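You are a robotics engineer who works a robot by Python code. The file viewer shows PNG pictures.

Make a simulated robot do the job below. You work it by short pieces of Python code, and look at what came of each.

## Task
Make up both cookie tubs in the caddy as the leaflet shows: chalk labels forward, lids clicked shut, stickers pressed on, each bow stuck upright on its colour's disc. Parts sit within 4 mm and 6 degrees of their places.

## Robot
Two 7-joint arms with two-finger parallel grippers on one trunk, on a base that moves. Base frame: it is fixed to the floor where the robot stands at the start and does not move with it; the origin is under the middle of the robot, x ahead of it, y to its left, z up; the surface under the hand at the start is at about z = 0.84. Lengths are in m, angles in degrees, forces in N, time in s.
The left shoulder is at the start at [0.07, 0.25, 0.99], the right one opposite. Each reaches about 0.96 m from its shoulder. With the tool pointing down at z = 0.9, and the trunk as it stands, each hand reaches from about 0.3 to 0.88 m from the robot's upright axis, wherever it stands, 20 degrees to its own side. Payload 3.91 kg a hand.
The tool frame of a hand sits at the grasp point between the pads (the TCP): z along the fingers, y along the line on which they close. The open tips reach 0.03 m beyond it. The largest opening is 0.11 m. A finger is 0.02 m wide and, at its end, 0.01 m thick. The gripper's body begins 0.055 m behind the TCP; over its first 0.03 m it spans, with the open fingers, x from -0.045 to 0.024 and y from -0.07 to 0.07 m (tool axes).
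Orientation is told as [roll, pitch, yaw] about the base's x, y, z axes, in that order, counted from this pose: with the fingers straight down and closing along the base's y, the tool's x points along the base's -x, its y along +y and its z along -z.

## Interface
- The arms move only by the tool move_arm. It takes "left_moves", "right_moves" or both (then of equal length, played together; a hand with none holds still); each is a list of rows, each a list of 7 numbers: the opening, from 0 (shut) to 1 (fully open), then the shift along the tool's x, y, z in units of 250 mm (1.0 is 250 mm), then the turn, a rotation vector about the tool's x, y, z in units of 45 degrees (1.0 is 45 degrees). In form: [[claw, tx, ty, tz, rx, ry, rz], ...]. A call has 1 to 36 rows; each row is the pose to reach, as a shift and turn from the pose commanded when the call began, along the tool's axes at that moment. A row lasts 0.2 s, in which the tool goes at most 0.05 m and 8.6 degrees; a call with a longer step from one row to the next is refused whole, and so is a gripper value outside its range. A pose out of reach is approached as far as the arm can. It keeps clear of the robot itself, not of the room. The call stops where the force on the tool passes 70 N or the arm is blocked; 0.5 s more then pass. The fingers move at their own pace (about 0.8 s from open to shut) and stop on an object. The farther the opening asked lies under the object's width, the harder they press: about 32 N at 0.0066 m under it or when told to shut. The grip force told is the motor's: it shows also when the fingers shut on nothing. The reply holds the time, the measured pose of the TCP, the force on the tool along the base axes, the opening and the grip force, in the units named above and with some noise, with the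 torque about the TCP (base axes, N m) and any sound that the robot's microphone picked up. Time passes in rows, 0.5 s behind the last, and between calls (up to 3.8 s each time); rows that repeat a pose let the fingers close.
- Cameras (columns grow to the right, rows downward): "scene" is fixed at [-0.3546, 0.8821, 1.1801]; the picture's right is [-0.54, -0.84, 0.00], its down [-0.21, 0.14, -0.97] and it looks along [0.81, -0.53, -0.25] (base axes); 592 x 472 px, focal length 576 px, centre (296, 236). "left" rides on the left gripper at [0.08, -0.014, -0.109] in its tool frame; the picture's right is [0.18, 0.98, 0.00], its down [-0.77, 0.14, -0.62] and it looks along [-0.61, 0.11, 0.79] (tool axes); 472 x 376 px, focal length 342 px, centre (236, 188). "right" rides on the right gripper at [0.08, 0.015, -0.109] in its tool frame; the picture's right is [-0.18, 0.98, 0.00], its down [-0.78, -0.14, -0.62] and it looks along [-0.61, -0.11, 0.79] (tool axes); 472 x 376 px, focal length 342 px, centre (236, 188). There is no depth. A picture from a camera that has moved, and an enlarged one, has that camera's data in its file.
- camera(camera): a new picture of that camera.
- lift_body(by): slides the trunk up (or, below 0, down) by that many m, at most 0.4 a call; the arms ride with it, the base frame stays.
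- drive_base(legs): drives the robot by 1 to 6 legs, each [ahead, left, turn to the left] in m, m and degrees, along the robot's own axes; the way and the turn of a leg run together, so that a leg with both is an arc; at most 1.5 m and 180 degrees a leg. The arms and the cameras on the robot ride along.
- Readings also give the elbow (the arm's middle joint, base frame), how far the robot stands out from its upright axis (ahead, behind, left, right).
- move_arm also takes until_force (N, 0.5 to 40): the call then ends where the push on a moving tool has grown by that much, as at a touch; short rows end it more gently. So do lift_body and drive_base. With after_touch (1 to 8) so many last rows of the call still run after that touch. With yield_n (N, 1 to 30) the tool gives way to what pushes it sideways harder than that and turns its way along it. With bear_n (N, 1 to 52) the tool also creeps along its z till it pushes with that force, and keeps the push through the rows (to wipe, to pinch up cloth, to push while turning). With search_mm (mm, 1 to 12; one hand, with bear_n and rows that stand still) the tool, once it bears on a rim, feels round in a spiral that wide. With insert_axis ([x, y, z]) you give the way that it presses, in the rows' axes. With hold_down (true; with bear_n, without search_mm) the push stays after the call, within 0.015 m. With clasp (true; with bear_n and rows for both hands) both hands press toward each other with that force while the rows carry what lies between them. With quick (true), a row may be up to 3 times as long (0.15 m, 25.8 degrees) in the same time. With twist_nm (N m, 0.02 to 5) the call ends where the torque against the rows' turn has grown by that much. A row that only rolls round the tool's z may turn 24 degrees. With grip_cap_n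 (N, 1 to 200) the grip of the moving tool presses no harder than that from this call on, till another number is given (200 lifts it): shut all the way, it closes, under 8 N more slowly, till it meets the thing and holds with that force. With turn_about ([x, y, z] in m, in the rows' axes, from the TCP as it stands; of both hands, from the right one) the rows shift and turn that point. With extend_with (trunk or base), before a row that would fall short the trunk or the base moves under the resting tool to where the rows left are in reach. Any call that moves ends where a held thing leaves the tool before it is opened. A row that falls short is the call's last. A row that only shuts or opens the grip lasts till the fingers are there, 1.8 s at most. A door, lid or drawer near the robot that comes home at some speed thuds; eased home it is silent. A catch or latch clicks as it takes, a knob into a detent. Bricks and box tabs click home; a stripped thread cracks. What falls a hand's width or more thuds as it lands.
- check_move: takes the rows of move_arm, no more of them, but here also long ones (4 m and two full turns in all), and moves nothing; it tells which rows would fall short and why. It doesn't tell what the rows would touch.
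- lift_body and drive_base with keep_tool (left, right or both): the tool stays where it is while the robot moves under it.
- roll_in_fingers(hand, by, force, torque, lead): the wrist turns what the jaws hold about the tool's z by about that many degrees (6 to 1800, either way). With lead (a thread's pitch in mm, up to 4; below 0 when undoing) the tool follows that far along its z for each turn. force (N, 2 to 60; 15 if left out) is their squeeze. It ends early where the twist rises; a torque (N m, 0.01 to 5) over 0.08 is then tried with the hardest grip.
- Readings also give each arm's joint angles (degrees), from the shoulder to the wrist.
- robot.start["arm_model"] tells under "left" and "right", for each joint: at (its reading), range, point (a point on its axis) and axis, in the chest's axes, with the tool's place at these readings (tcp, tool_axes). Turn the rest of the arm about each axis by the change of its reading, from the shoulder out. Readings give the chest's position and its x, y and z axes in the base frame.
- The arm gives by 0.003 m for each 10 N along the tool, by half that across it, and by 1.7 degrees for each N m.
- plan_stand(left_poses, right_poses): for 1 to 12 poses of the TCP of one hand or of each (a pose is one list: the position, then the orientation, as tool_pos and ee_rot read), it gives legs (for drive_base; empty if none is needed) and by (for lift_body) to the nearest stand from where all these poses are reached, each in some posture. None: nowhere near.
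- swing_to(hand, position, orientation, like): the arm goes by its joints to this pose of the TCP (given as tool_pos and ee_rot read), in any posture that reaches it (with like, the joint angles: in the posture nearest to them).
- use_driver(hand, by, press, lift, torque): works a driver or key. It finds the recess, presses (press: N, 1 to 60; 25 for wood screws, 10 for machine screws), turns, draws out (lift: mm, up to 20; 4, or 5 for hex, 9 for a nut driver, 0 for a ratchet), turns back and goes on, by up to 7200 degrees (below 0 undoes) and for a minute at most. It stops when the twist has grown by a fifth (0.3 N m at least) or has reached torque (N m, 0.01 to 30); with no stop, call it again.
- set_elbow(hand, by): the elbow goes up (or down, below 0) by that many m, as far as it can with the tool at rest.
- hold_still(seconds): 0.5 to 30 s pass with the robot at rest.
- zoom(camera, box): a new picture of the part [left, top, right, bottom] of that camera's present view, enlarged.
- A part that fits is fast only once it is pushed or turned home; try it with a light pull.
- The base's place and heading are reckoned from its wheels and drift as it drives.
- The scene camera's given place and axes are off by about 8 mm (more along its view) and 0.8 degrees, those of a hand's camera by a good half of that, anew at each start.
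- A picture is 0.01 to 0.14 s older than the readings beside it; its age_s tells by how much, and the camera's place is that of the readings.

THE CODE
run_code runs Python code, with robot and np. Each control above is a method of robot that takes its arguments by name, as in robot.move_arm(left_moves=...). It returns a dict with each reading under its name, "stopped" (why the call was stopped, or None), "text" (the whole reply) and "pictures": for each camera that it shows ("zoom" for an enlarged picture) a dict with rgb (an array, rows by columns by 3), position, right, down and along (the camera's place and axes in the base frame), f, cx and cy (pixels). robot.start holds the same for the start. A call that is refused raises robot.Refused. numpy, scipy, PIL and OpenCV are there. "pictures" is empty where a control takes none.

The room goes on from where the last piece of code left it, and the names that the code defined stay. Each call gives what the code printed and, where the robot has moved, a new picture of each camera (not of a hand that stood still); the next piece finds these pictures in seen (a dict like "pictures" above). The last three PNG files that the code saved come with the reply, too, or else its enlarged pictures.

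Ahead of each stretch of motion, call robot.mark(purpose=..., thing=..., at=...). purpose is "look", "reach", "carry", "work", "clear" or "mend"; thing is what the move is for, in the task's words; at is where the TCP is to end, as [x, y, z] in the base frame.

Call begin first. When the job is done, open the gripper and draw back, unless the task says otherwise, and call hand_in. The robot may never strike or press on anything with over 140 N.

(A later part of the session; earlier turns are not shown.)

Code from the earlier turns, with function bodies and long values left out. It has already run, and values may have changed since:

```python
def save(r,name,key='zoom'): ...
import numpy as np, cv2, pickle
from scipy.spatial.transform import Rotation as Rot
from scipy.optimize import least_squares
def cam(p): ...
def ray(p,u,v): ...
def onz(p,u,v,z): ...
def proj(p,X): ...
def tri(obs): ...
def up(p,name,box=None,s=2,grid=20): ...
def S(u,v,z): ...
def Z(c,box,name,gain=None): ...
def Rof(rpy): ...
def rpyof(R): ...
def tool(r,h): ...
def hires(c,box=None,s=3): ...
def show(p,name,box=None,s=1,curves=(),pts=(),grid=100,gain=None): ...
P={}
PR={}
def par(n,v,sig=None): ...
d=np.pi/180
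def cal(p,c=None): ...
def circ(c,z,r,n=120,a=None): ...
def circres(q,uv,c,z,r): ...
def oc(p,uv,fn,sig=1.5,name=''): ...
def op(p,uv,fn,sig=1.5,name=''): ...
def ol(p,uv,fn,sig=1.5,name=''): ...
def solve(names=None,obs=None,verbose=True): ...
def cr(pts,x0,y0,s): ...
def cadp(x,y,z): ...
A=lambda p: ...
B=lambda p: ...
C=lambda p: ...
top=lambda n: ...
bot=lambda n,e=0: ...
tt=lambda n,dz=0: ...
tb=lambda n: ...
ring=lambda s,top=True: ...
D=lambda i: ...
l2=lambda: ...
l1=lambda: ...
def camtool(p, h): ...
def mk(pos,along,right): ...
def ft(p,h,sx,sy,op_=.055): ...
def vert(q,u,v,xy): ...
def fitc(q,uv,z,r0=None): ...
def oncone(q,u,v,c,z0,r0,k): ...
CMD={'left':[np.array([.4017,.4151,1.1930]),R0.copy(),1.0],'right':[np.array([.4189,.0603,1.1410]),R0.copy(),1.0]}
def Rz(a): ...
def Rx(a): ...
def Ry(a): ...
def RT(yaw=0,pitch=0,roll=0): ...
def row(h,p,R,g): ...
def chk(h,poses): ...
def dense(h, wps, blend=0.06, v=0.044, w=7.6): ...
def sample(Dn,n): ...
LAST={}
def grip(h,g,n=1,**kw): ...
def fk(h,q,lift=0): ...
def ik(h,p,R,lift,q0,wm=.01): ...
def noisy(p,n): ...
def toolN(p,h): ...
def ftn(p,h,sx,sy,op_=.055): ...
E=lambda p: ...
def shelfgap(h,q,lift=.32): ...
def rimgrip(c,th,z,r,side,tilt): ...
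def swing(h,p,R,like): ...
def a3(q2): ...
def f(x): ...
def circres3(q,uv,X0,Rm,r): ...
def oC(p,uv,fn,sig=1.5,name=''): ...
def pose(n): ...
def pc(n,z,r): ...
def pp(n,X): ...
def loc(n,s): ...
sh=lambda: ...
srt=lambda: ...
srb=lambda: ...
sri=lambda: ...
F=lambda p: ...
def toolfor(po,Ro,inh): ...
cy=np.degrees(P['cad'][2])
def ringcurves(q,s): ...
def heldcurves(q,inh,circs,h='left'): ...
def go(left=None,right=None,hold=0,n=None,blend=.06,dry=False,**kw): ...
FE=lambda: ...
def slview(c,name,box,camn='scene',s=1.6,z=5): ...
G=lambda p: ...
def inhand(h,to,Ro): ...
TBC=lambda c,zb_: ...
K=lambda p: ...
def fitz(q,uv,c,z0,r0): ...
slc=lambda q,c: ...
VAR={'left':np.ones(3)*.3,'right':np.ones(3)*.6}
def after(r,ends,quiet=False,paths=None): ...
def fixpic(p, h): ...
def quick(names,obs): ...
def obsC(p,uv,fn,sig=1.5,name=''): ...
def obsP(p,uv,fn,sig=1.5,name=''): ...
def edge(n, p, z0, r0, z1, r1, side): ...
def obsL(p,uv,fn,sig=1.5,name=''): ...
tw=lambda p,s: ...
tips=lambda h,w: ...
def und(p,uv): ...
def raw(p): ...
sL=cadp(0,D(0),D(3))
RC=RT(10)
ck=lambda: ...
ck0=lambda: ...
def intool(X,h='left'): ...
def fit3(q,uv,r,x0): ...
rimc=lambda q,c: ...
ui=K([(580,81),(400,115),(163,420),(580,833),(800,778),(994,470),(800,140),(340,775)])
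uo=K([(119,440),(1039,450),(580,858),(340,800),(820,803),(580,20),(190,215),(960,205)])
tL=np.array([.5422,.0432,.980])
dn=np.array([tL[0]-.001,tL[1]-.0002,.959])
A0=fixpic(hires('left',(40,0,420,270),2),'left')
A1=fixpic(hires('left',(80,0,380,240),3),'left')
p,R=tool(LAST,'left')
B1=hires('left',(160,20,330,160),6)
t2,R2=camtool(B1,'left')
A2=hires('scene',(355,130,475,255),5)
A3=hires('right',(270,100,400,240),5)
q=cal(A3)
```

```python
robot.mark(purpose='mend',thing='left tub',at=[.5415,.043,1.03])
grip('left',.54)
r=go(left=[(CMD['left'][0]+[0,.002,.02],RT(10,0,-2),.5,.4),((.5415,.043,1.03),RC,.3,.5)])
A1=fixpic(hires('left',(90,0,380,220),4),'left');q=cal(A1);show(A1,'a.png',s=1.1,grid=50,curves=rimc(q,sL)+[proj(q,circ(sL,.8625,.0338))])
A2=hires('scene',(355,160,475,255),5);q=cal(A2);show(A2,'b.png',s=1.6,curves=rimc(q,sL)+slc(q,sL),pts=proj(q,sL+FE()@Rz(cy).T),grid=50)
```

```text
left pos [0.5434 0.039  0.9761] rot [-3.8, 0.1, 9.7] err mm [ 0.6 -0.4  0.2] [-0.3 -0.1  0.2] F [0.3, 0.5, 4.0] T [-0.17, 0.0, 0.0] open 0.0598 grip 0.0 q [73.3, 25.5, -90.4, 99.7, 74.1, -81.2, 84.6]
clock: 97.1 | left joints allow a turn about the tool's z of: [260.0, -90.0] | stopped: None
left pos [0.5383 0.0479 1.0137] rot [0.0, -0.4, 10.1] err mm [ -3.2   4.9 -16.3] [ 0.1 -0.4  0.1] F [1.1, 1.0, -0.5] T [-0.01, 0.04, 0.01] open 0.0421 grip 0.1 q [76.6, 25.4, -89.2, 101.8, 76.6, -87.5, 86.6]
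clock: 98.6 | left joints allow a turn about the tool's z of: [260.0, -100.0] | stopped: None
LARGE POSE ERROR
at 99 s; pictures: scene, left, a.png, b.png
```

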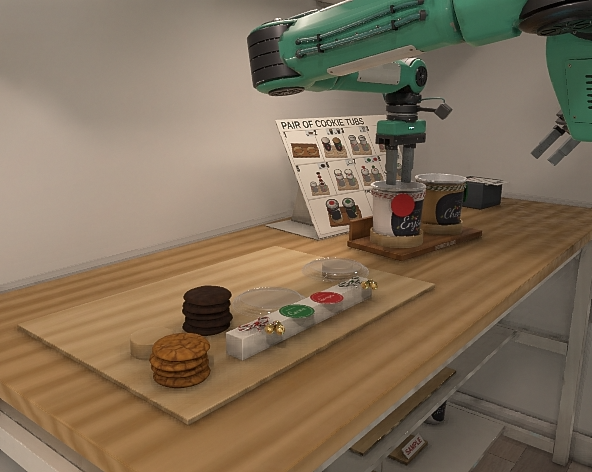

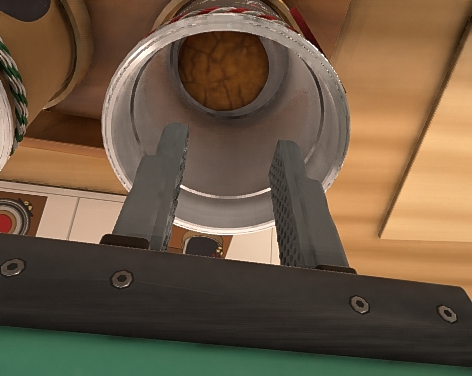

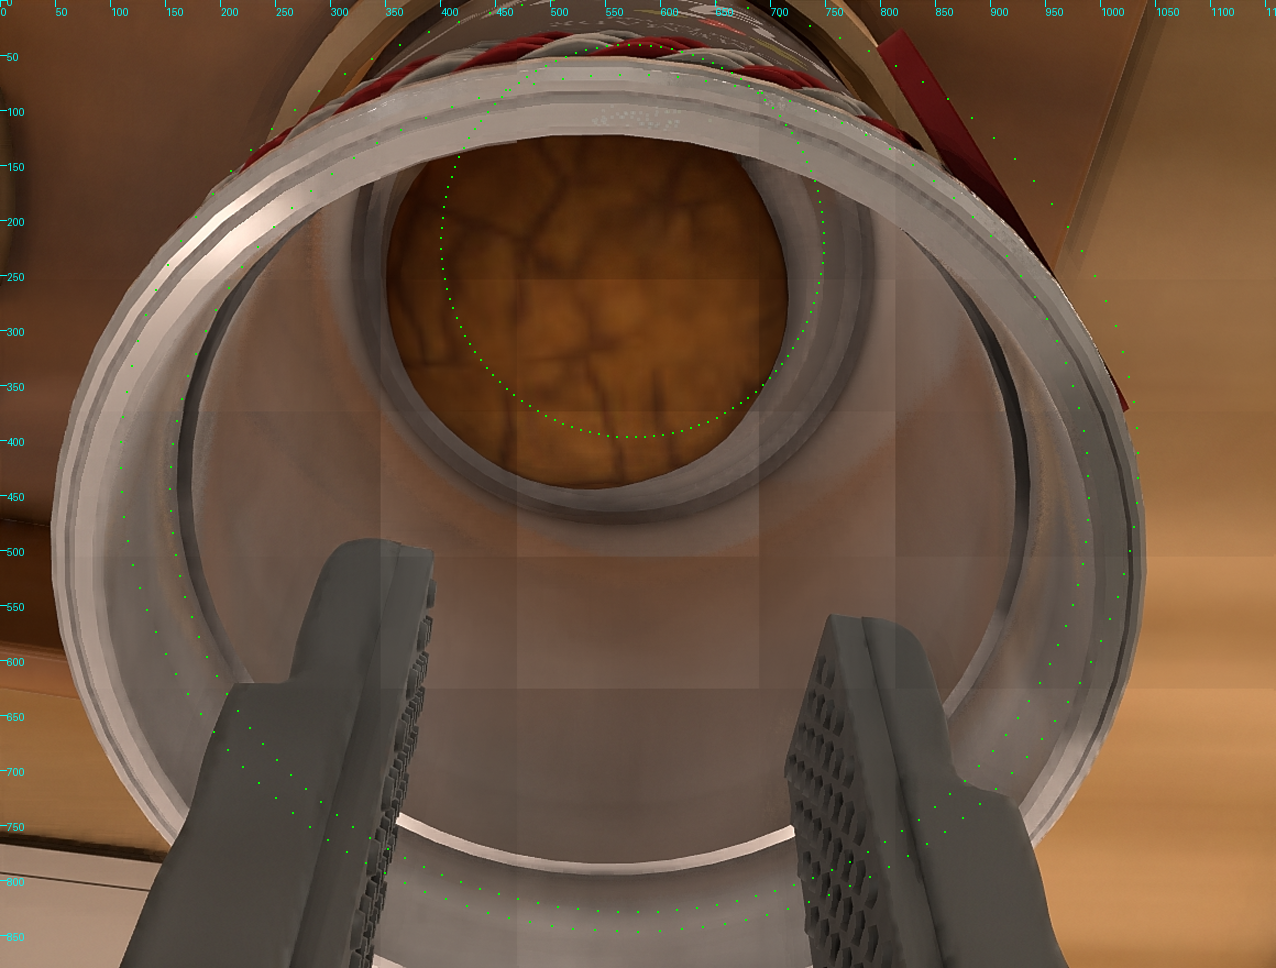

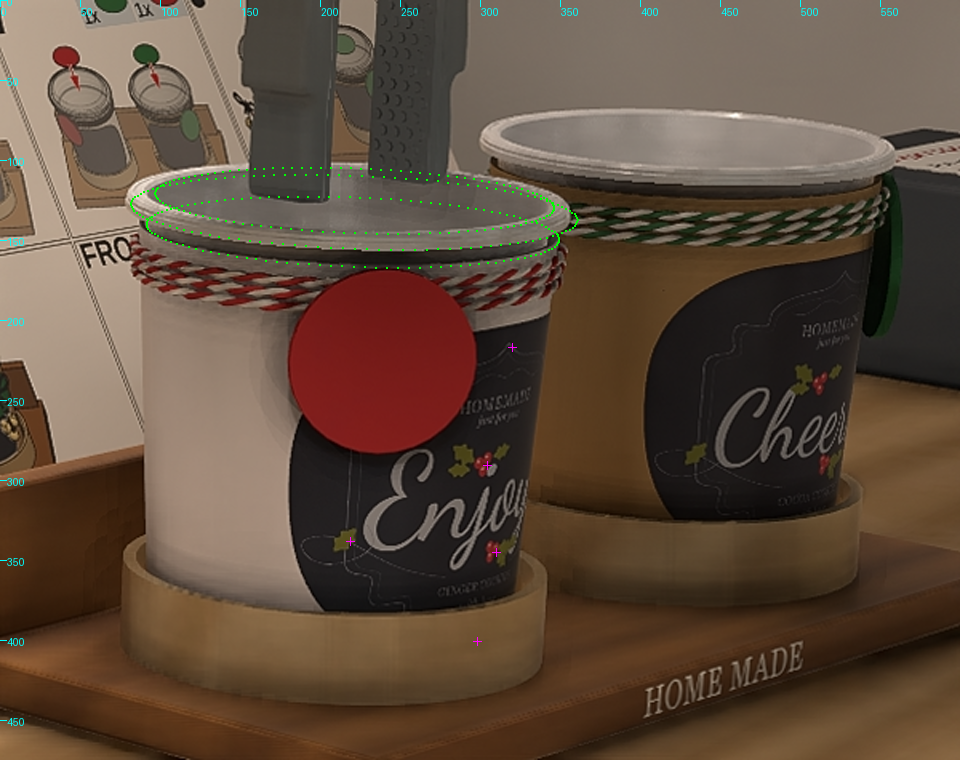

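```python
def resync(h,pic=None):
    p,R=tool(LAST,h)
    if pic is not None:
        t2,R2=camtool(pic,h);p=(p+t2)/2;R=Rot.from_matrix([R,R2]).mean().as_matrix()
    CMD[h]=[p,R,CMD[h][2]];VAR[h]=np.ones(3)*.5;print('resync',p,rpyof(R))
resync('left',robot.camera(camera='left')['pictures']['left'])
A1=fixpic(A1,'left');q=cal(A1);J=lambda p:np.array(p)/1.1
print('rim',fit3(q,J([(105,570),(250,262),(420,165),(600,134),(800,180),(1000,330),(1096,580),(1030,800)]),.0522,[.54,.044,.98]))
print('floor',fit3(q,J([(352,290),(400,420),(500,497),(625,524),(780,470),(860,360),(875,280)]),.0448,[.54,.044,.86]), [fitc(q,J([(352,290),(400,420),(500,497),(625,524),(780,470),(860,360),(875,280)]),z) for z in (.86,.865)])
uv=J([(386,290),(420,165),(420,400),(500,468),(590,489),(700,450),(770,370),(788,300),(765,200)])
print('cookie',fit3(q,uv,.0338,[.54,.04,.863]),[fitc(q,uv,z) for z in (.861,.863,.865)])
print(fit3(cal(A2),E([(126,198),(571,218),(340,250)]),.0584,[.54,.044,.976]))
```

```text
resync [0.5384 0.0477 1.0127] [ 0.0407 -0.2121 10.0221]
rim (array([0.5408, 0.0464, 0.9793]), np.float64(4.5))
floor (array([0.5406, 0.0461, 0.8586]), np.float64(3.0)) [(array([0.5401, 0.046 , 0.0446]), np.float64(3.049186337760769)), (array([0.5386, 0.0455, 0.0437]), np.float64(3.0491863391763454))]
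cookie (array([0.5432, 0.0421, 0.8631]), np.float64(3.1)) [(array([0.5439, 0.0423, 0.0341]), np.float64(3.120986602713056)), (array([0.5433, 0.0421, 0.0338]), np.float64(3.1209866055501756)), (array([0.5426, 0.042 , 0.0335]), np.float64(3.120986604748302))]
(array([0.5341, 0.0534, 0.9784]), np.float64(0.0))
at 99 s; pictures: none, as the robot has not moved
```

```python
cT=np.array([.5407,.0463,.9795-.1235])
gT,RTa=rimgrip(cT,304,.9795+.0195,.0559,-1,4.0)
robot.mark(purpose='mend',thing='left tub',at=list(gT))
r=go(left=[(CMD['left'][0]+[.005,-.01,.018],RT(18,0,2),.16,.6),(gT-RTa[:,2]*.03,RTa,.16,.6),(gT,RTa,.16,.4)],blend=.015)
assert np.linalg.norm(r['left_force'])<3
r=grip('left',0,grip_cap_n=26)
A2=hires('scene',(355,160,475,255),5);q=cal(A2);show(A2,'b.png',s=1.6,curves=rimc(q,sL)+slc(q,sL),pts=proj(q,sL+FE()@Rz(cy).T),grid=50)
```

```text
left pos [0.5726 0.0002 1.    ] rot [3.9, 0.1, 34.3] err mm [0.6 0.2 1. ] [-0.1  0.   0.3] F [-0.2, 0.0, 0.3] T [-0.01, 0.01, 0.01] open 0.0179 grip 0.0 q [75.8, 15.4, -88.7, 88.0, 77.5, -90.8, 107.0]
clock: 101.0 | left joints allow a turn about the tool's z of: [280.0, -70.0] | stopped: None
left pos [0.5724 0.0002 1.0001] rot [4.3, 0.1, 34.4] err mm [0.1 0.1 0.8] [0.2 0.3 0.4] F [0.7, -0.6, -0.3] T [0.02, -0.02, -0.01] open 0.0078 grip 24.8 q [75.8, 15.3, -88.7, 87.9, 77.6, -91.0, 107.0]
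clock: 102.0 | left joints allow a turn about the tool's z of: [280.0, -70.0] | stopped: None
at 102 s; pictures: scene, left, b.png
```

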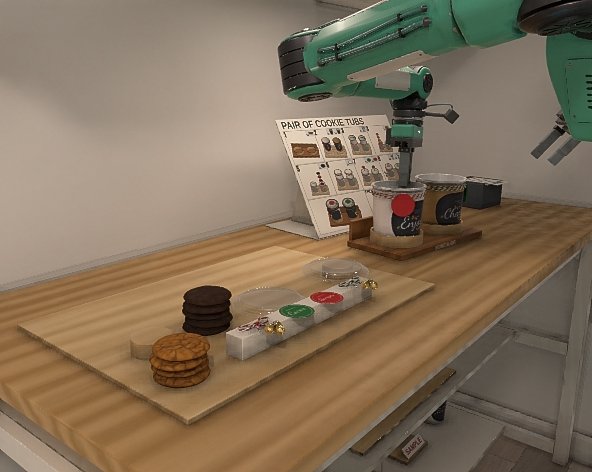

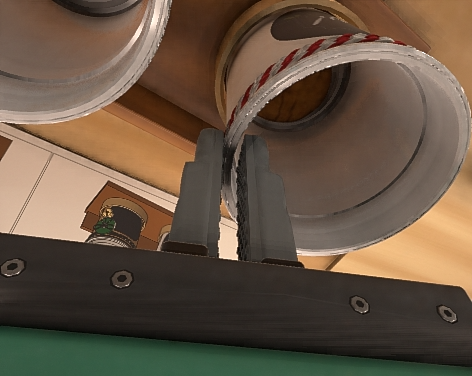

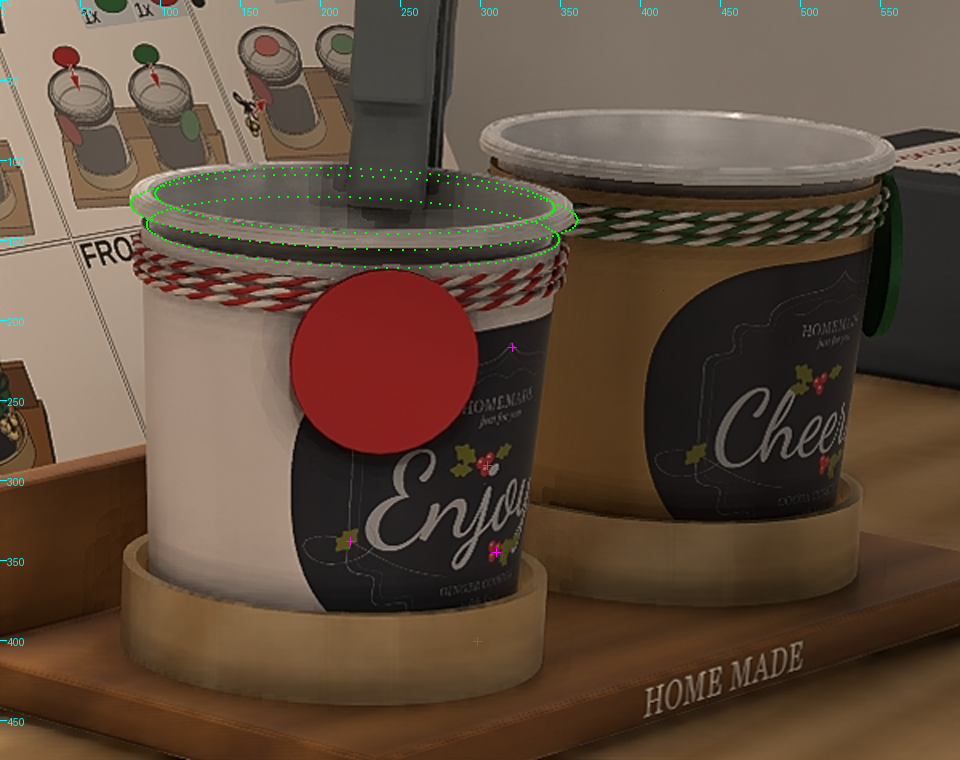

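```python
INT=(RTa.T@(cT-gT),RTa.T@Rz(34))
robot.mark(purpose='mend',thing='left tub',at=list(gT+[0,0,.13]))
r=go(left=[(gT+[0,0,.045],RTa,0,.35)])
A1=fixpic(hires('left',(230,40,390,150),6),'left');show(A1,'a.png',s=1.2,grid=50,gain=1.5)
```

```text
left pos [ 0.5739 -0.002   1.0448] rot [4.2, 0.1, 34.4] err mm [ 1.9 -2.   0.8] [0.1 0.2 0.4] F [-0.2, 0.0, -1.0] T [-0.03, -0.01, 0.01] open 0.0078 grip 24.3 q [79.5, 15.6, -86.8, 89.5, 81.1, -94.1, 107.9]
clock: 103.4 | left joints allow a turn about the tool's z of: [280.0, -60.0] | stopped: None
at 103 s; pictures: scene, left, a.png
```

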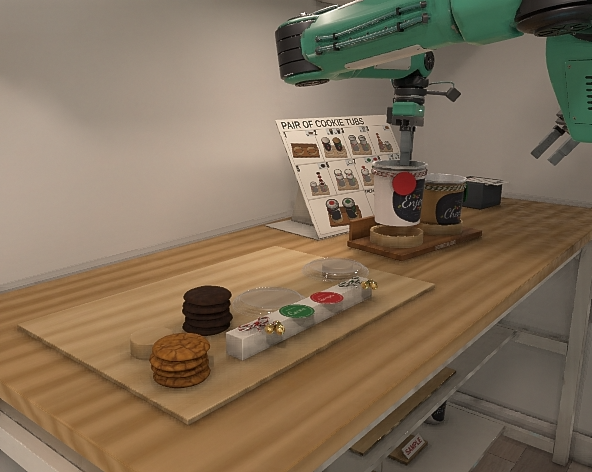

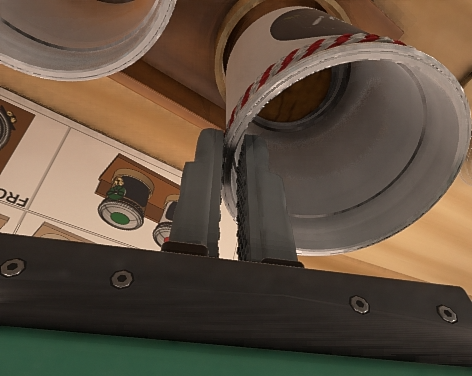

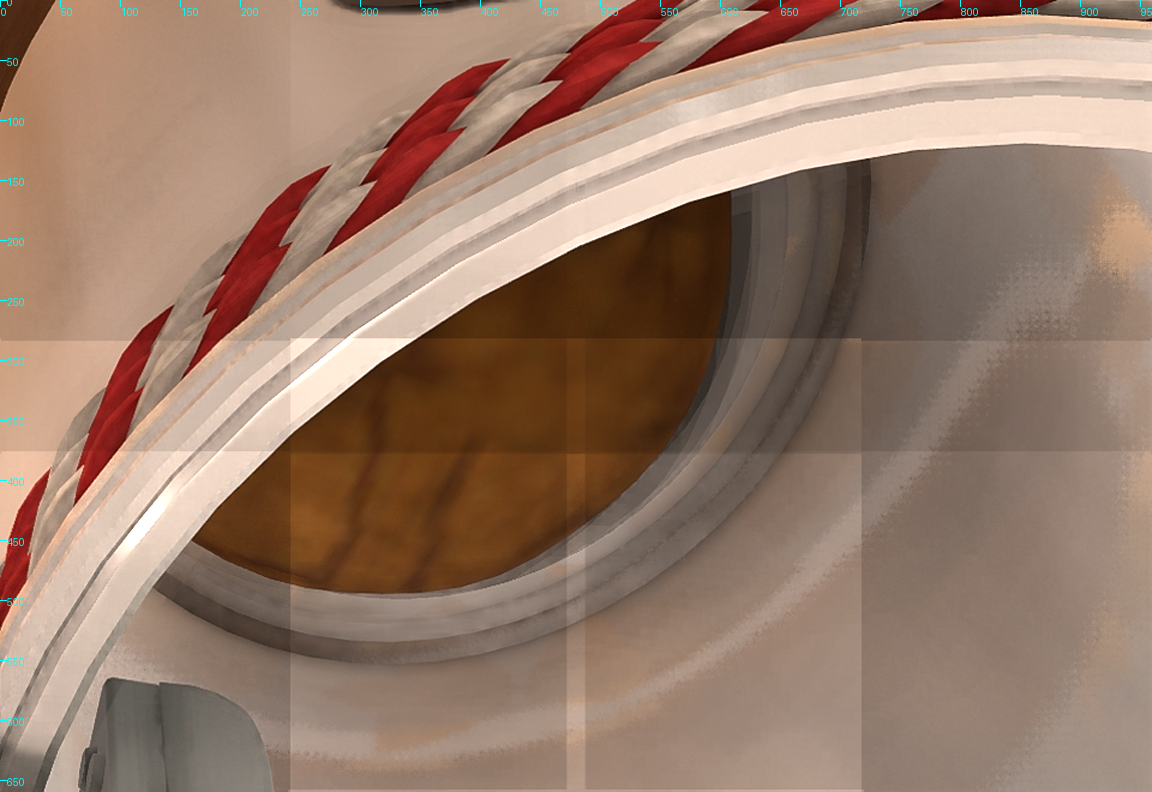

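```python
A3=hires('right',(270,135,350,235),6);show(A3,'a.png',s=2,grid=50)
A2=hires('scene',(365,140,445,255),6);q=cal(A2);show(A2,'b.png',s=1.6,grid=50)
B1=hires('left',(195,110,275,210),6);show(B1,'c.png',s=1.8,grid=50)
```

```text
at 103 s; pictures: a.png, b.png, c.png
```

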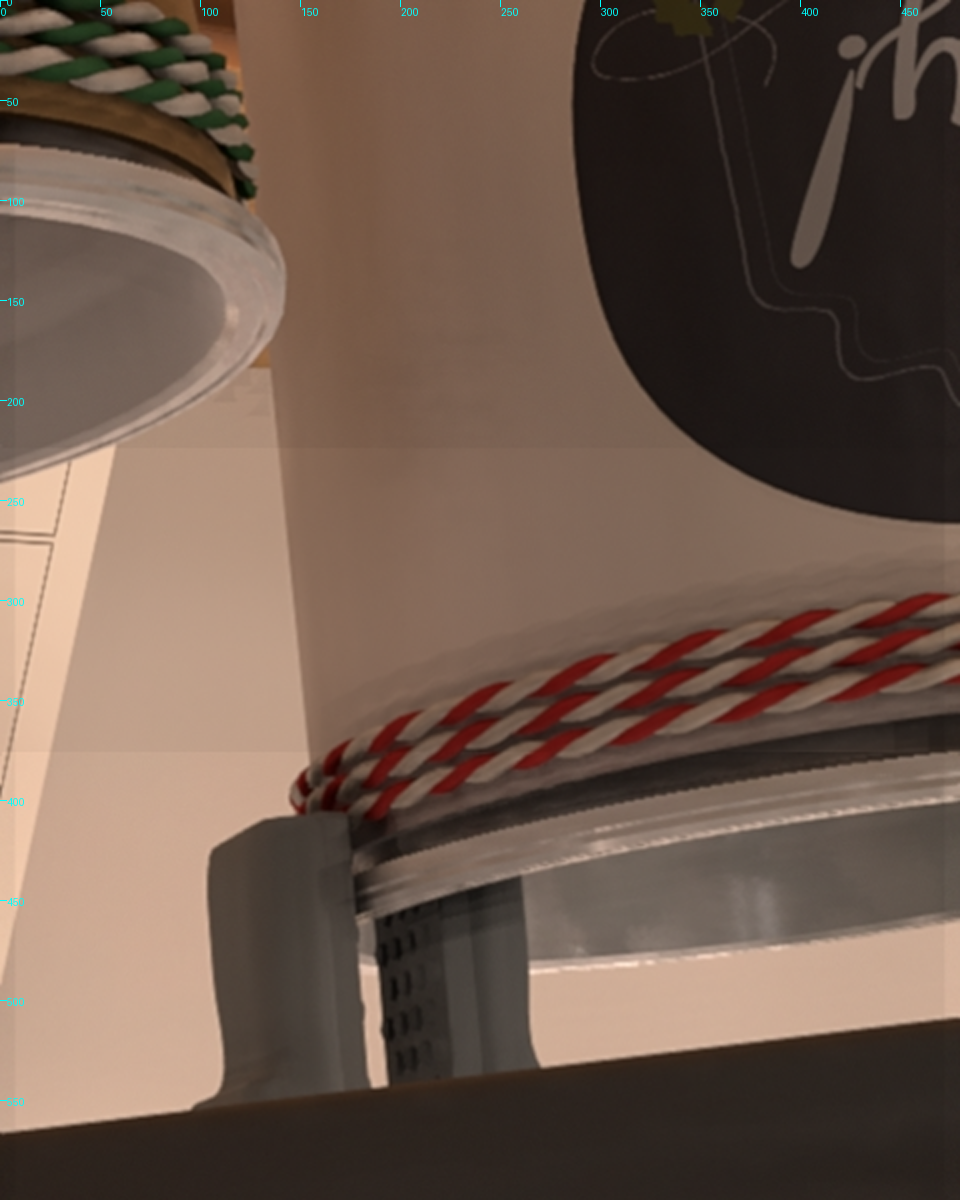

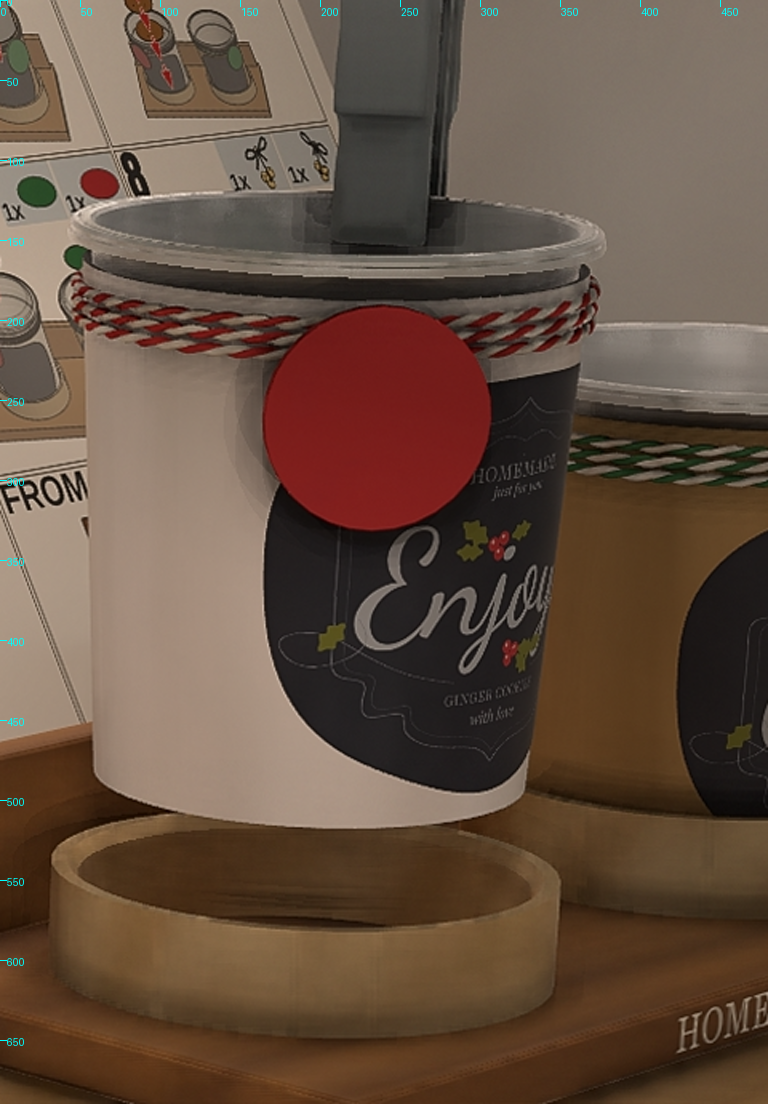

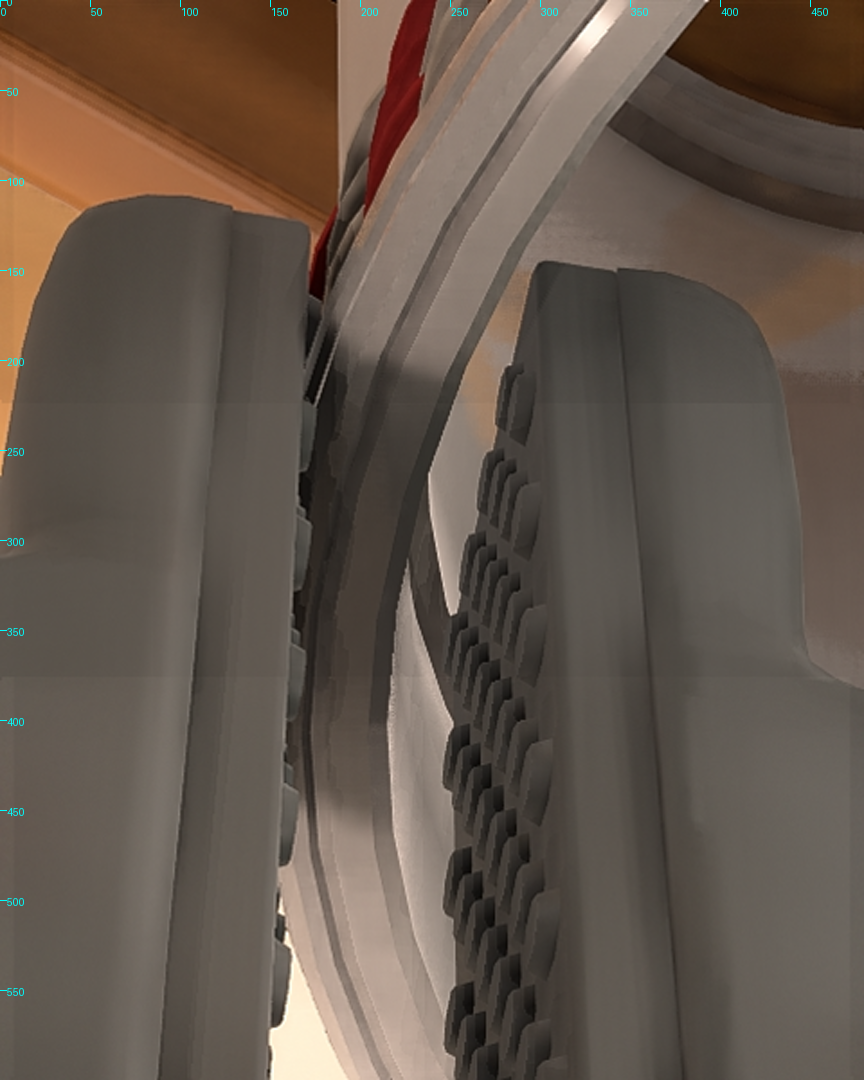

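```python
def cookedge():
    p=robot.zoom(camera='left',box=[245,50,365,146])['pictures']['zoom'];p['cam']='left';p=fixpic(p,'left')
    im=p['rgb'].astype(float)+1;m=((im[...,2]/im[...,0])<.36).astype(np.uint8);m=cv2.morphologyEx(m,cv2.MORPH_OPEN,np.ones((5,5)))
    n,lab,st,_=cv2.connectedComponentsWithStats(m);k=1+np.argmax(st[1:,4]);c=max(cv2.findContours((lab==k).astype(np.uint8),cv2.RETR_EXTERNAL,cv2.CHAIN_APPROX_NONE)[0],key=len)[:,0]+.5
    q=cal(p);t,R=CMD['left'][:2];to=t+R@INT[0];Ro=R@INT[1];X=[]
    for u,v in c:
        o,dd=ray(q,u,v);o=Ro.T@(o-to);dd=Ro.T@dd;a=o+dd*(.1235-o[2])/dd[2];b=o+dd*(.007-o[2])/dd[2]
        if np.hypot(*a[:2])<.049 and np.hypot(*b[:2])>.02: X.append([*b[:2],u,v])
    X=np.array(X);s=least_squares(lambda x:np.linalg.norm(X[:,:2]-x,axis=1)-.0338,[0,0],loss='soft_l1',f_scale=.0003)
    show(p,'a.png',s=2,curves=[X[::6,2:]],grid=0);return s.x*1000,len(X),np.abs(s.fun).mean()*1000
c0=cookedge();print(c0)
def tiltpose(th): return toolfor([.385,.035,P['zt'][0]+.014+.0475*np.sin(th*d)],Rz(34)@Rx(-th),INT)
sdir=Rz(124)[:,0]
def jiggle(th,amp,**kw):
    p,R=tiltpose(th);go(left=[(p,R,0,.7)])
    rows=[row('left',p+sdir*a,R,0) for a in (amp/2,amp,amp/2,0)] if amp>.049 and not kw.get('quick') else [row('left',p+sdir*a,R,0) for a in (amp,0)]
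    after(robot.move_arm(left_moves=rows,**kw),{'left':(p,R,0)},quiet=True)
    c=cookedge();print('tilt',th,'cookie',c,'moved',c[0]-c0[0]);return c[0]-c0[0]
p,R=tiltpose(0)
robot.mark(purpose='mend',thing='ginger cookie in the left tub',at=list(tiltpose(8)[0]))
go(left=[(CMD['left'][0]+[-.12,0,.003],RTa,0,.6),(tiltpose(8)[0],tiltpose(8)[1],0,.5)])
print(cookedge())
p,R=tiltpose(8);after(robot.move_arm(left_moves=[row('left',p+sdir*a,R,0) for a in (.04,0)]),{'left':(p,R,0)});print(cookedge())
```

```text
(array([ 0.2226, -6.3938]), 314, np.float64(0.3435010194445864))
left pos [0.4066 0.0046 1.0141] rot [-3.9, 0.4, 33.9] err mm [ 1.8 -1.   0.7] [-0.1  0.4 -0.1] F [0.3, 0.2, -0.2] T [-0.02, -0.05, 0.0] open 0.0078 grip 25.1 q [72.9, 22.8, -90.6, 121.1, 70.3, -88.8, 132.1]
clock: 105.6 | left joints allow a turn about the tool's z of: [310.0, -50.0] | stopped: None
(array([ 0.0328, -5.1895]), 321, np.float64(0.35766963964698306))
left pos [0.4067 0.0036 1.0159] rot [-4.1, 0.4, 34.0] err mm [ 1.9 -2.   2.5] [-0.3  0.3  0. ] F [-0.3, 0.5, -1.4] T [-0.02, -0.03, -0.01] open 0.0078 grip 24.9 q [72.6, 22.8, -90.1, 121.3, 70.1, -89.2, 132.1]
clock: 106.5 | left joints allow a turn about the tool's z of: [310.0, -50.0] | stopped: None
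(array([-0.0348, -4.0681]), 328, np.float64(0.37168591300557596))
at 107 s; pictures: scene, left, a.png
```

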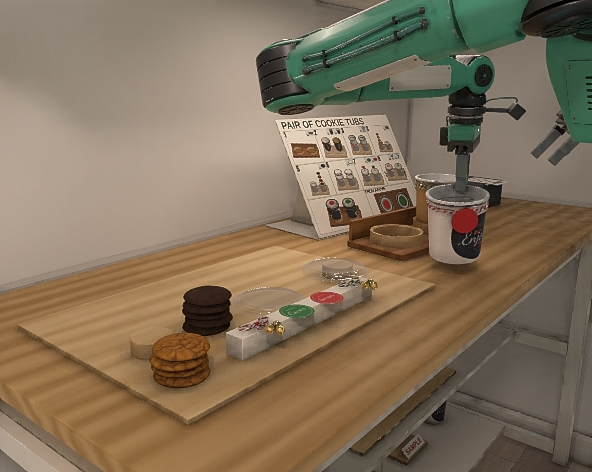

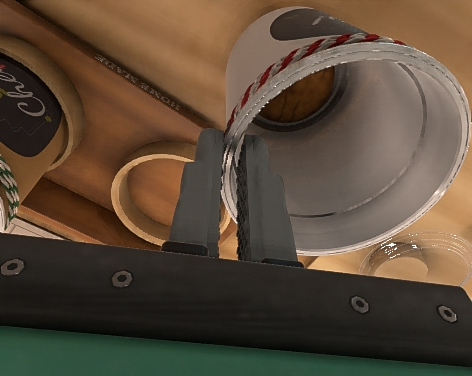

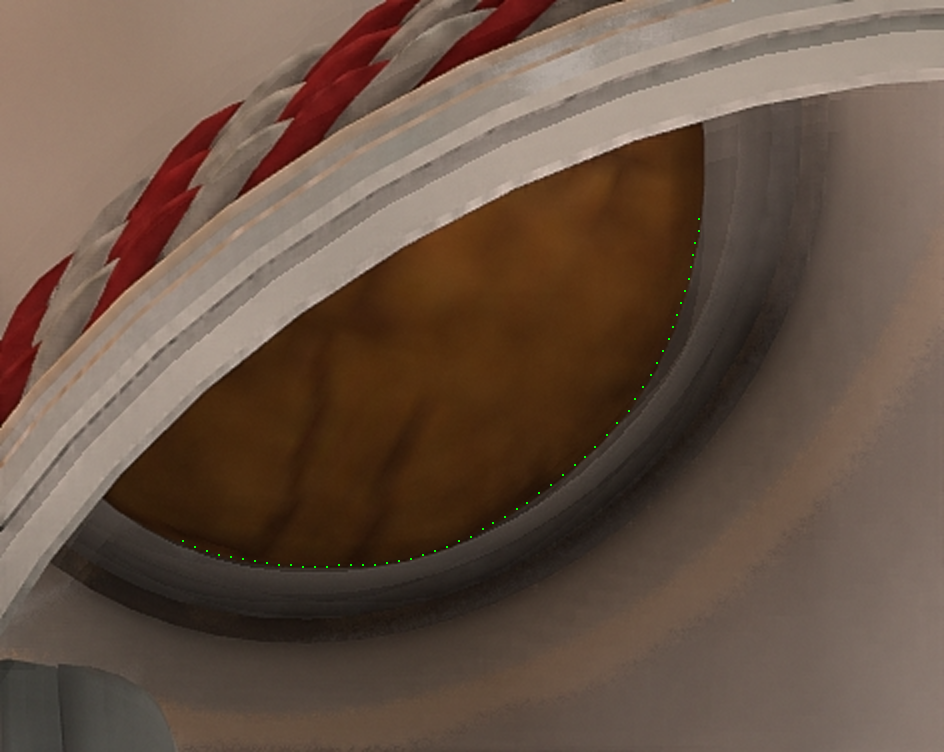

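```python
c=cookedge();print(c,c[0]-c0[0])
if c[0][1]-c0[0][1]<3.8:
    r=robot.hold_still(seconds=1.0);print(r['clock']);c=cookedge();print(c,c[0]-c0[0])
```

```text
(array([-0.0095, -4.0637]), 327, np.float64(0.3700832890023447)) [-0.2321  2.3301]
107.9
(array([ 0.0021, -4.0866]), 324, np.float64(0.3666566819606144)) [-0.2205  2.3072]
at 108 s; pictures: scene, a.png
```

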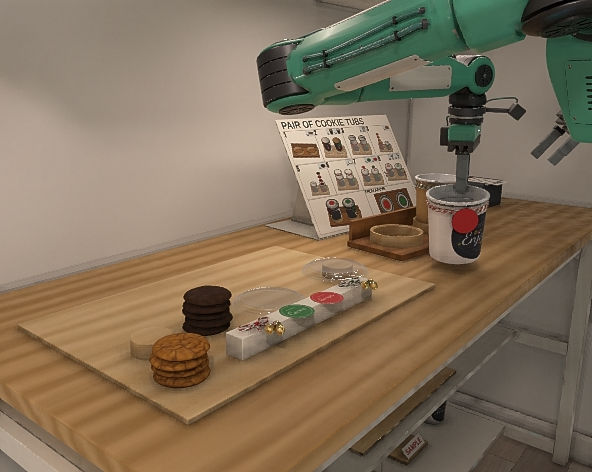

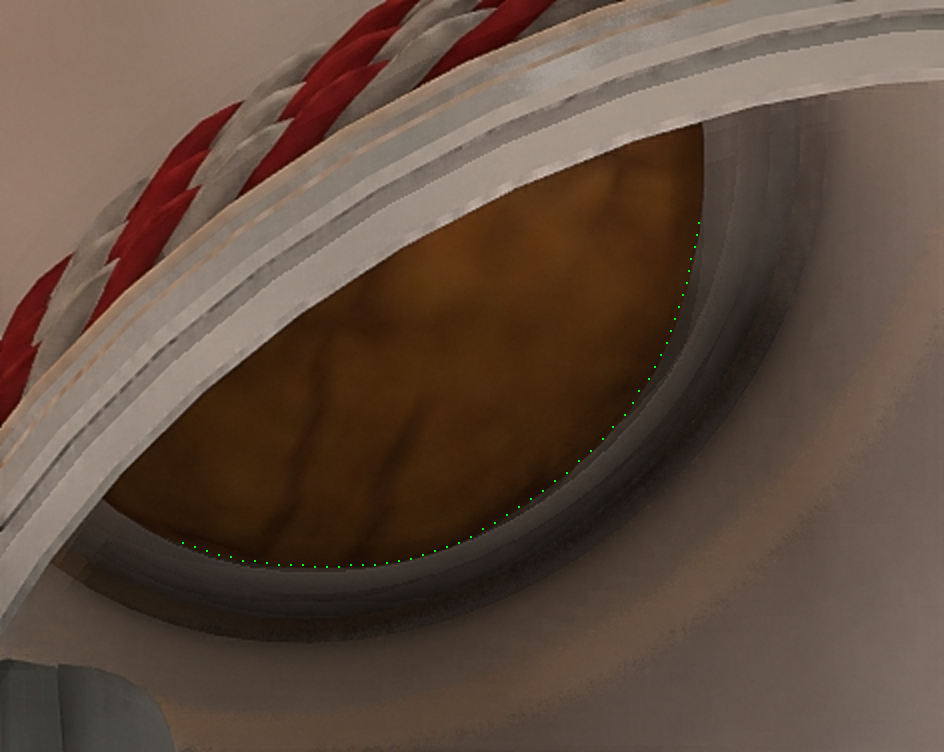

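```python
p,R=CMD['left'][:2];p=p.copy()
after(robot.move_arm(left_moves=[row('left',p+sdir*a,R,0) for a in (.04,0,0,.04,0)]),{'left':(p,R,0)});c=cookedge();print(c,c[0]-c0[0])
```

```text
left pos [0.4071 0.0046 1.0133] rot [-4.1, 0.4, 34.0] err mm [ 1.9 -0.6 -0.5] [-0.3  0.3  0. ] F [-0.1, 0.2, 0.2] T [0.0, -0.01, -0.01] open 0.0078 grip 24.1 q [72.9, 22.9, -90.8, 121.2, 70.1, -88.5, 132.1]
clock: 110.0 | left joints allow a turn about the tool's z of: [310.0, -50.0] | stopped: None
(array([-0.1056, -1.2101]), 343, np.float64(0.40616656600253914)) [-0.3283  5.1836]
at 110 s; pictures: scene, a.png
```

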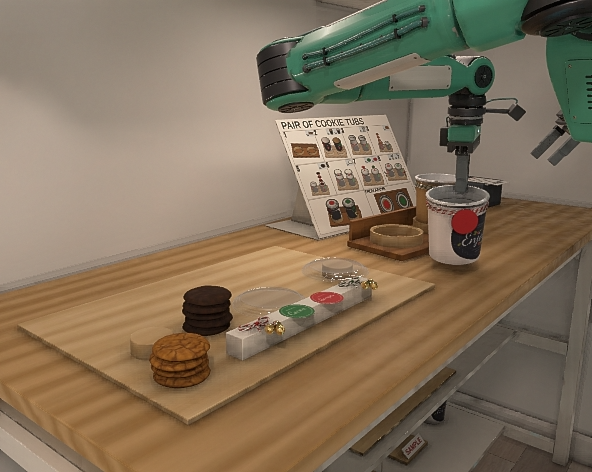

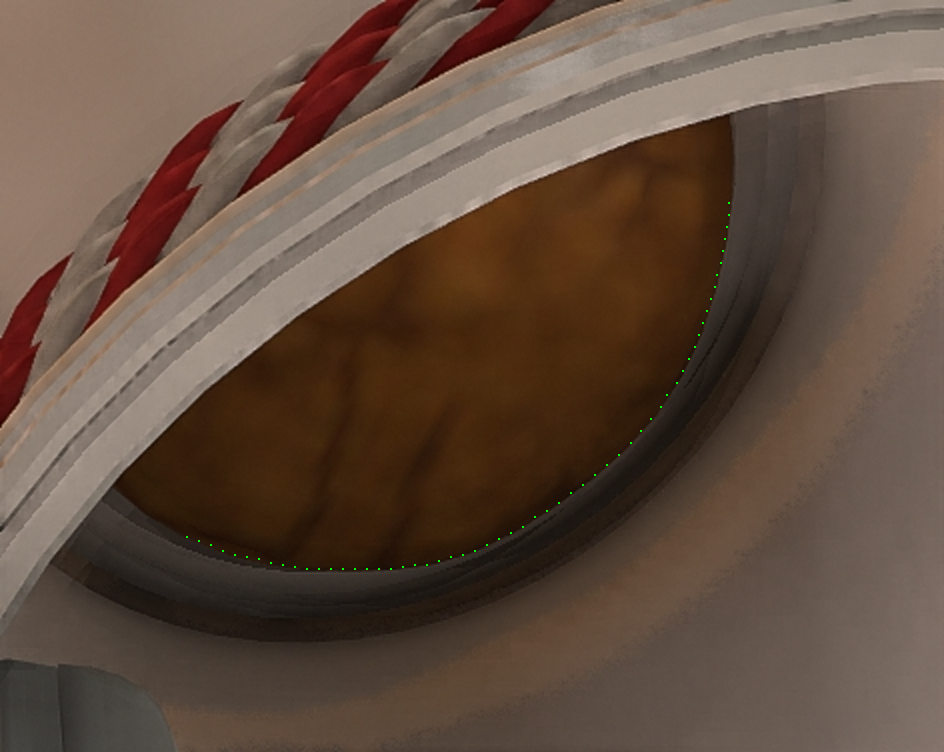

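```python
ringL=cadp(0,D(0),D(3));ringR=cadp(0,-D(0),D(3));cy=np.degrees(P['cad'][2])
pt,Rt=toolfor(ringL,Rz(34),INT)
robot.mark(purpose='mend',thing='left tub and sleeve',at=list(pt))
go(left=[(pt+[-.15,0,.045],Rt,0,.4),(pt+[0,0,.045],Rt,0,.45)],blend=.02)
print(cookedge())
A2=hires('scene',(360,140,450,255),6);q=cal(A2);show(A2,'b.png',s=1.6,grid=50,curves=ringcurves(q,1))
A3=hires('right',(265,50,385,225),5);q=cal(A3);show(A3,'c.png',s=1.3,curves=ringcurves(q,1),grid=50)
A1=fixpic(hires('left',(200,0,400,140),4),'left');q=cal(A1);show(A1,'a.png',s=1.4,curves=ringcurves(q,1),grid=50)
```

```text
left pos [ 0.5716 -0.0021  1.0444] rot [4.0, 0.0, 34.1] err mm [-0.8  0.2  0.3] [-0.  -0.   0.1] F [0.2, 0.4, -0.3] T [-0.02, -0.02, -0.01] open 0.0078 grip 25.1 q [79.3, 15.8, -86.8, 90.1, 80.8, -94.0, 108.1]
clock: 113.2 | left joints allow a turn about the tool's z of: [280.0, -60.0] | stopped: None
(array([-0.1252, -1.5245]), 342, np.float64(0.3827182971941308))
at 113 s; pictures: scene, left, b.png, c.png, a.png
```

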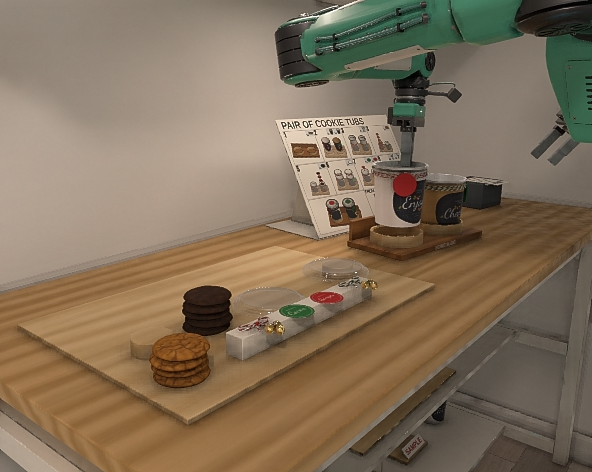

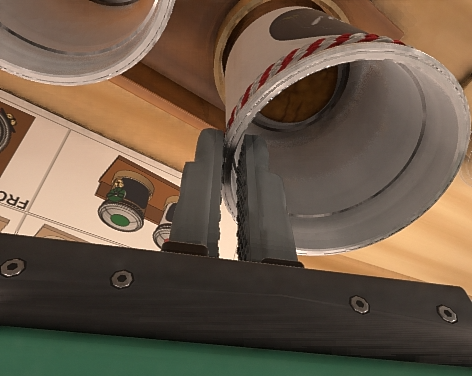

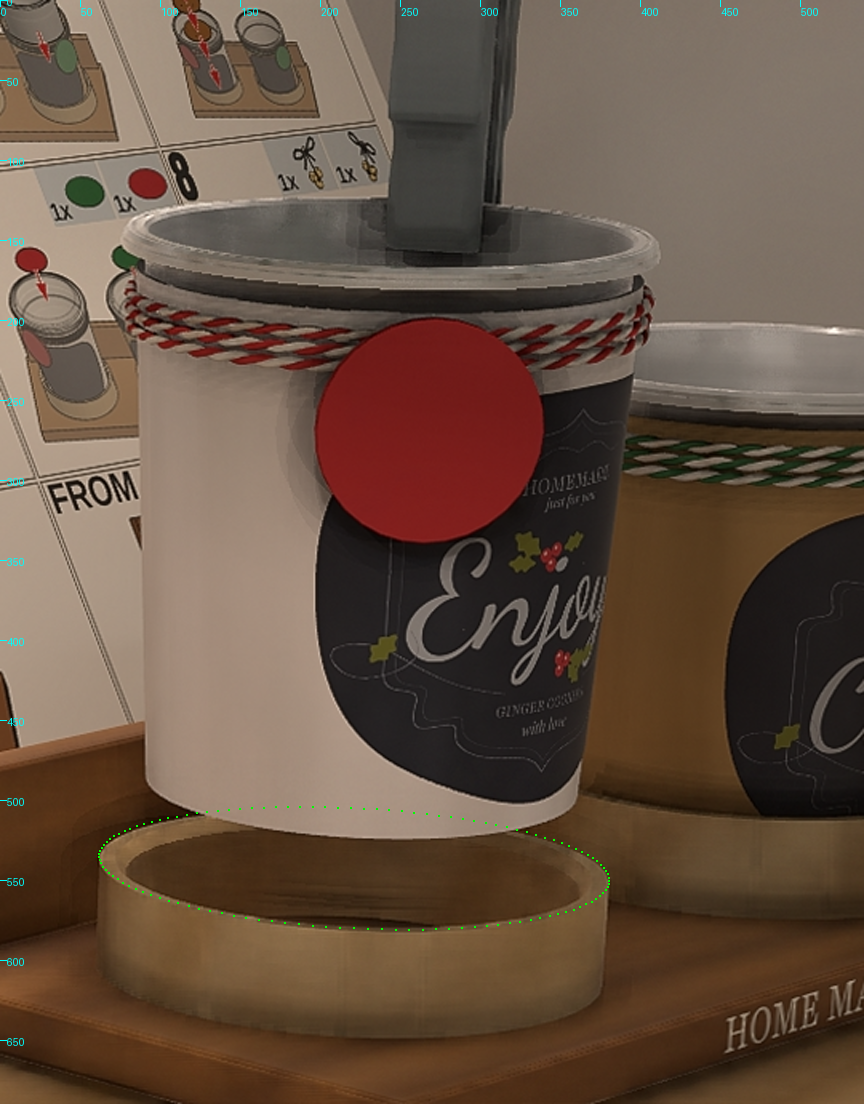

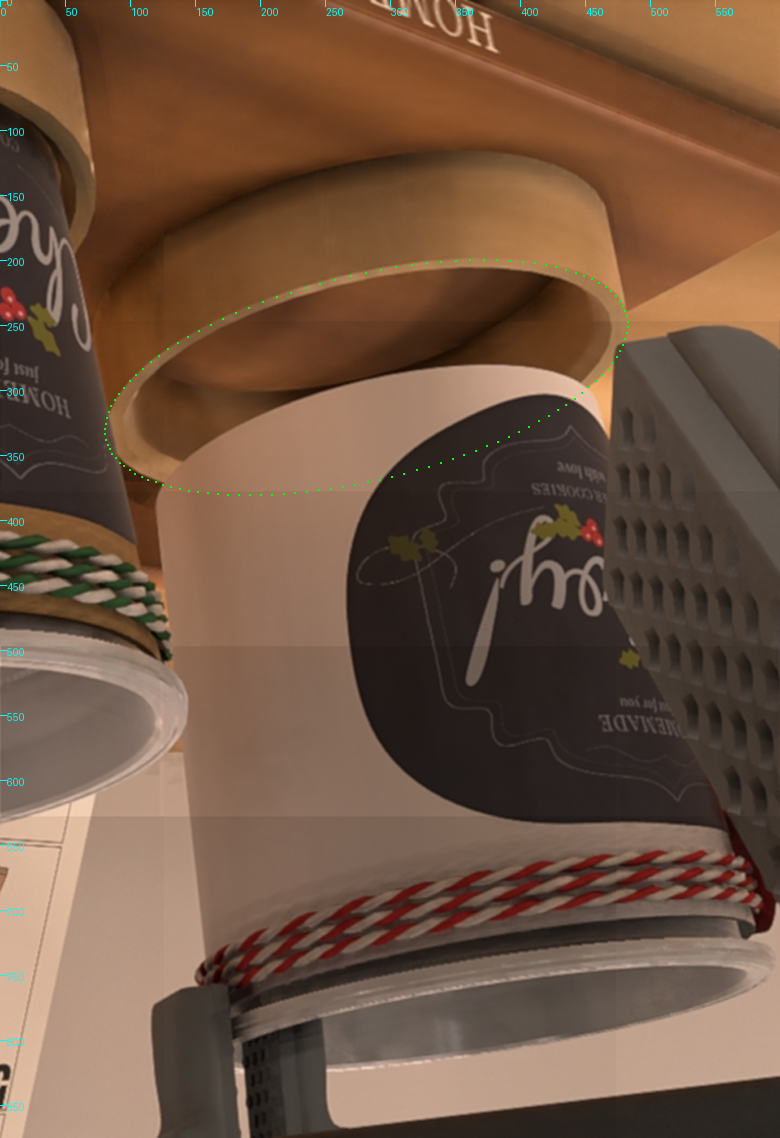

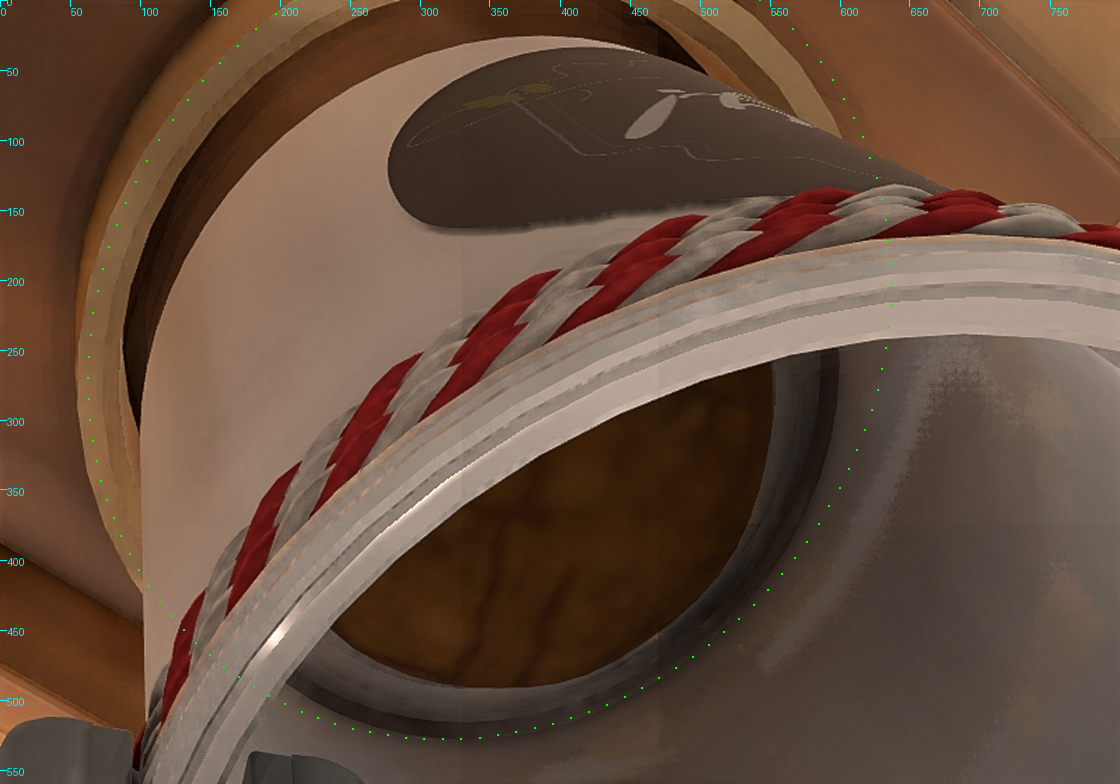

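```python
noisy(A1,'M1');PR['_M1'][1][:3]=.003;noisy(A3,'M3');par('hM',[*(ringL+[0,0,.043]),0,0,cy*d])
O=[obsC(A2,E([(146,775),(230,820),(380,839),(500,829),(578,797)]),pc('hM',0,srb),1.2,'b'),
obsL(A2,E([(146,760),(139,360)]),edge('hM',A2,0,.0475,.1151,.0548,-1),1.2,'e1'),obsL(A2,E([(580,780),(634,370)]),edge('hM',A2,0,.0475,.1151,.0548,1),1.2,'e2'),
obsP(A2,E([(551,556),(562,662),(384,648),(542,771),(584,409)]),lambda:pose('hM')[0]+FE()@pose('hM')[1].T,1.2,'f'),
obsC(A3,K([(157,505),(260,413),(400,371),(490,364),(570,379)]),pc('hM',0,srb),2,'b3'),obsL(A3,K([(158,530),(207,930)]),edge('hM',A3,0,.0475,.1151,.0548,1),2,'e3'),
obsP(A3,K([(592,533),(570,425),(678,800)]),lambda:pose('hM')[0]+FE()[[1,3,4]]@pose('hM')[1].T,2,'f3'),
('c',A3,K([(105,430),(260,301),(470,260),(626,320),(150,484)]),ring(1),2,'r3'),
('c',A1,G([(77,370),(100,230),(170,100),(265,8),(105,530),(770,20),(835,120)]),ring(1),2,'r1'),obsC(A1,G([(141,420),(190,250),(300,125),(430,53),(540,36),(620,46)]),pc('hM',0,srb),2,'b1')]
solve(['hM','_M1','_M3'],O);print(np.degrees(P['hM'][3:]),cy,P['_M1'],P['_M3'],ringL)
```

```text
hM [ 0.5409  0.0432  0.9    -0.016  -0.014   0.1633] +- [0.0002 0.0002 0.0003 0.0049 0.0039 0.0061]
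big: [] rms 0.7987207761992059
[-0.9161 -0.8032  9.3584] 9.836075537395718 [-0.0018  0.0013  0.0005  0.0003 -0.0003  0.0001] [0.0004 0.0004 0.0001 0.0007 0.0004 0.    ] [0.5411 0.044  0.8561]
at 113 s; pictures: none, as the robot has not moved
```

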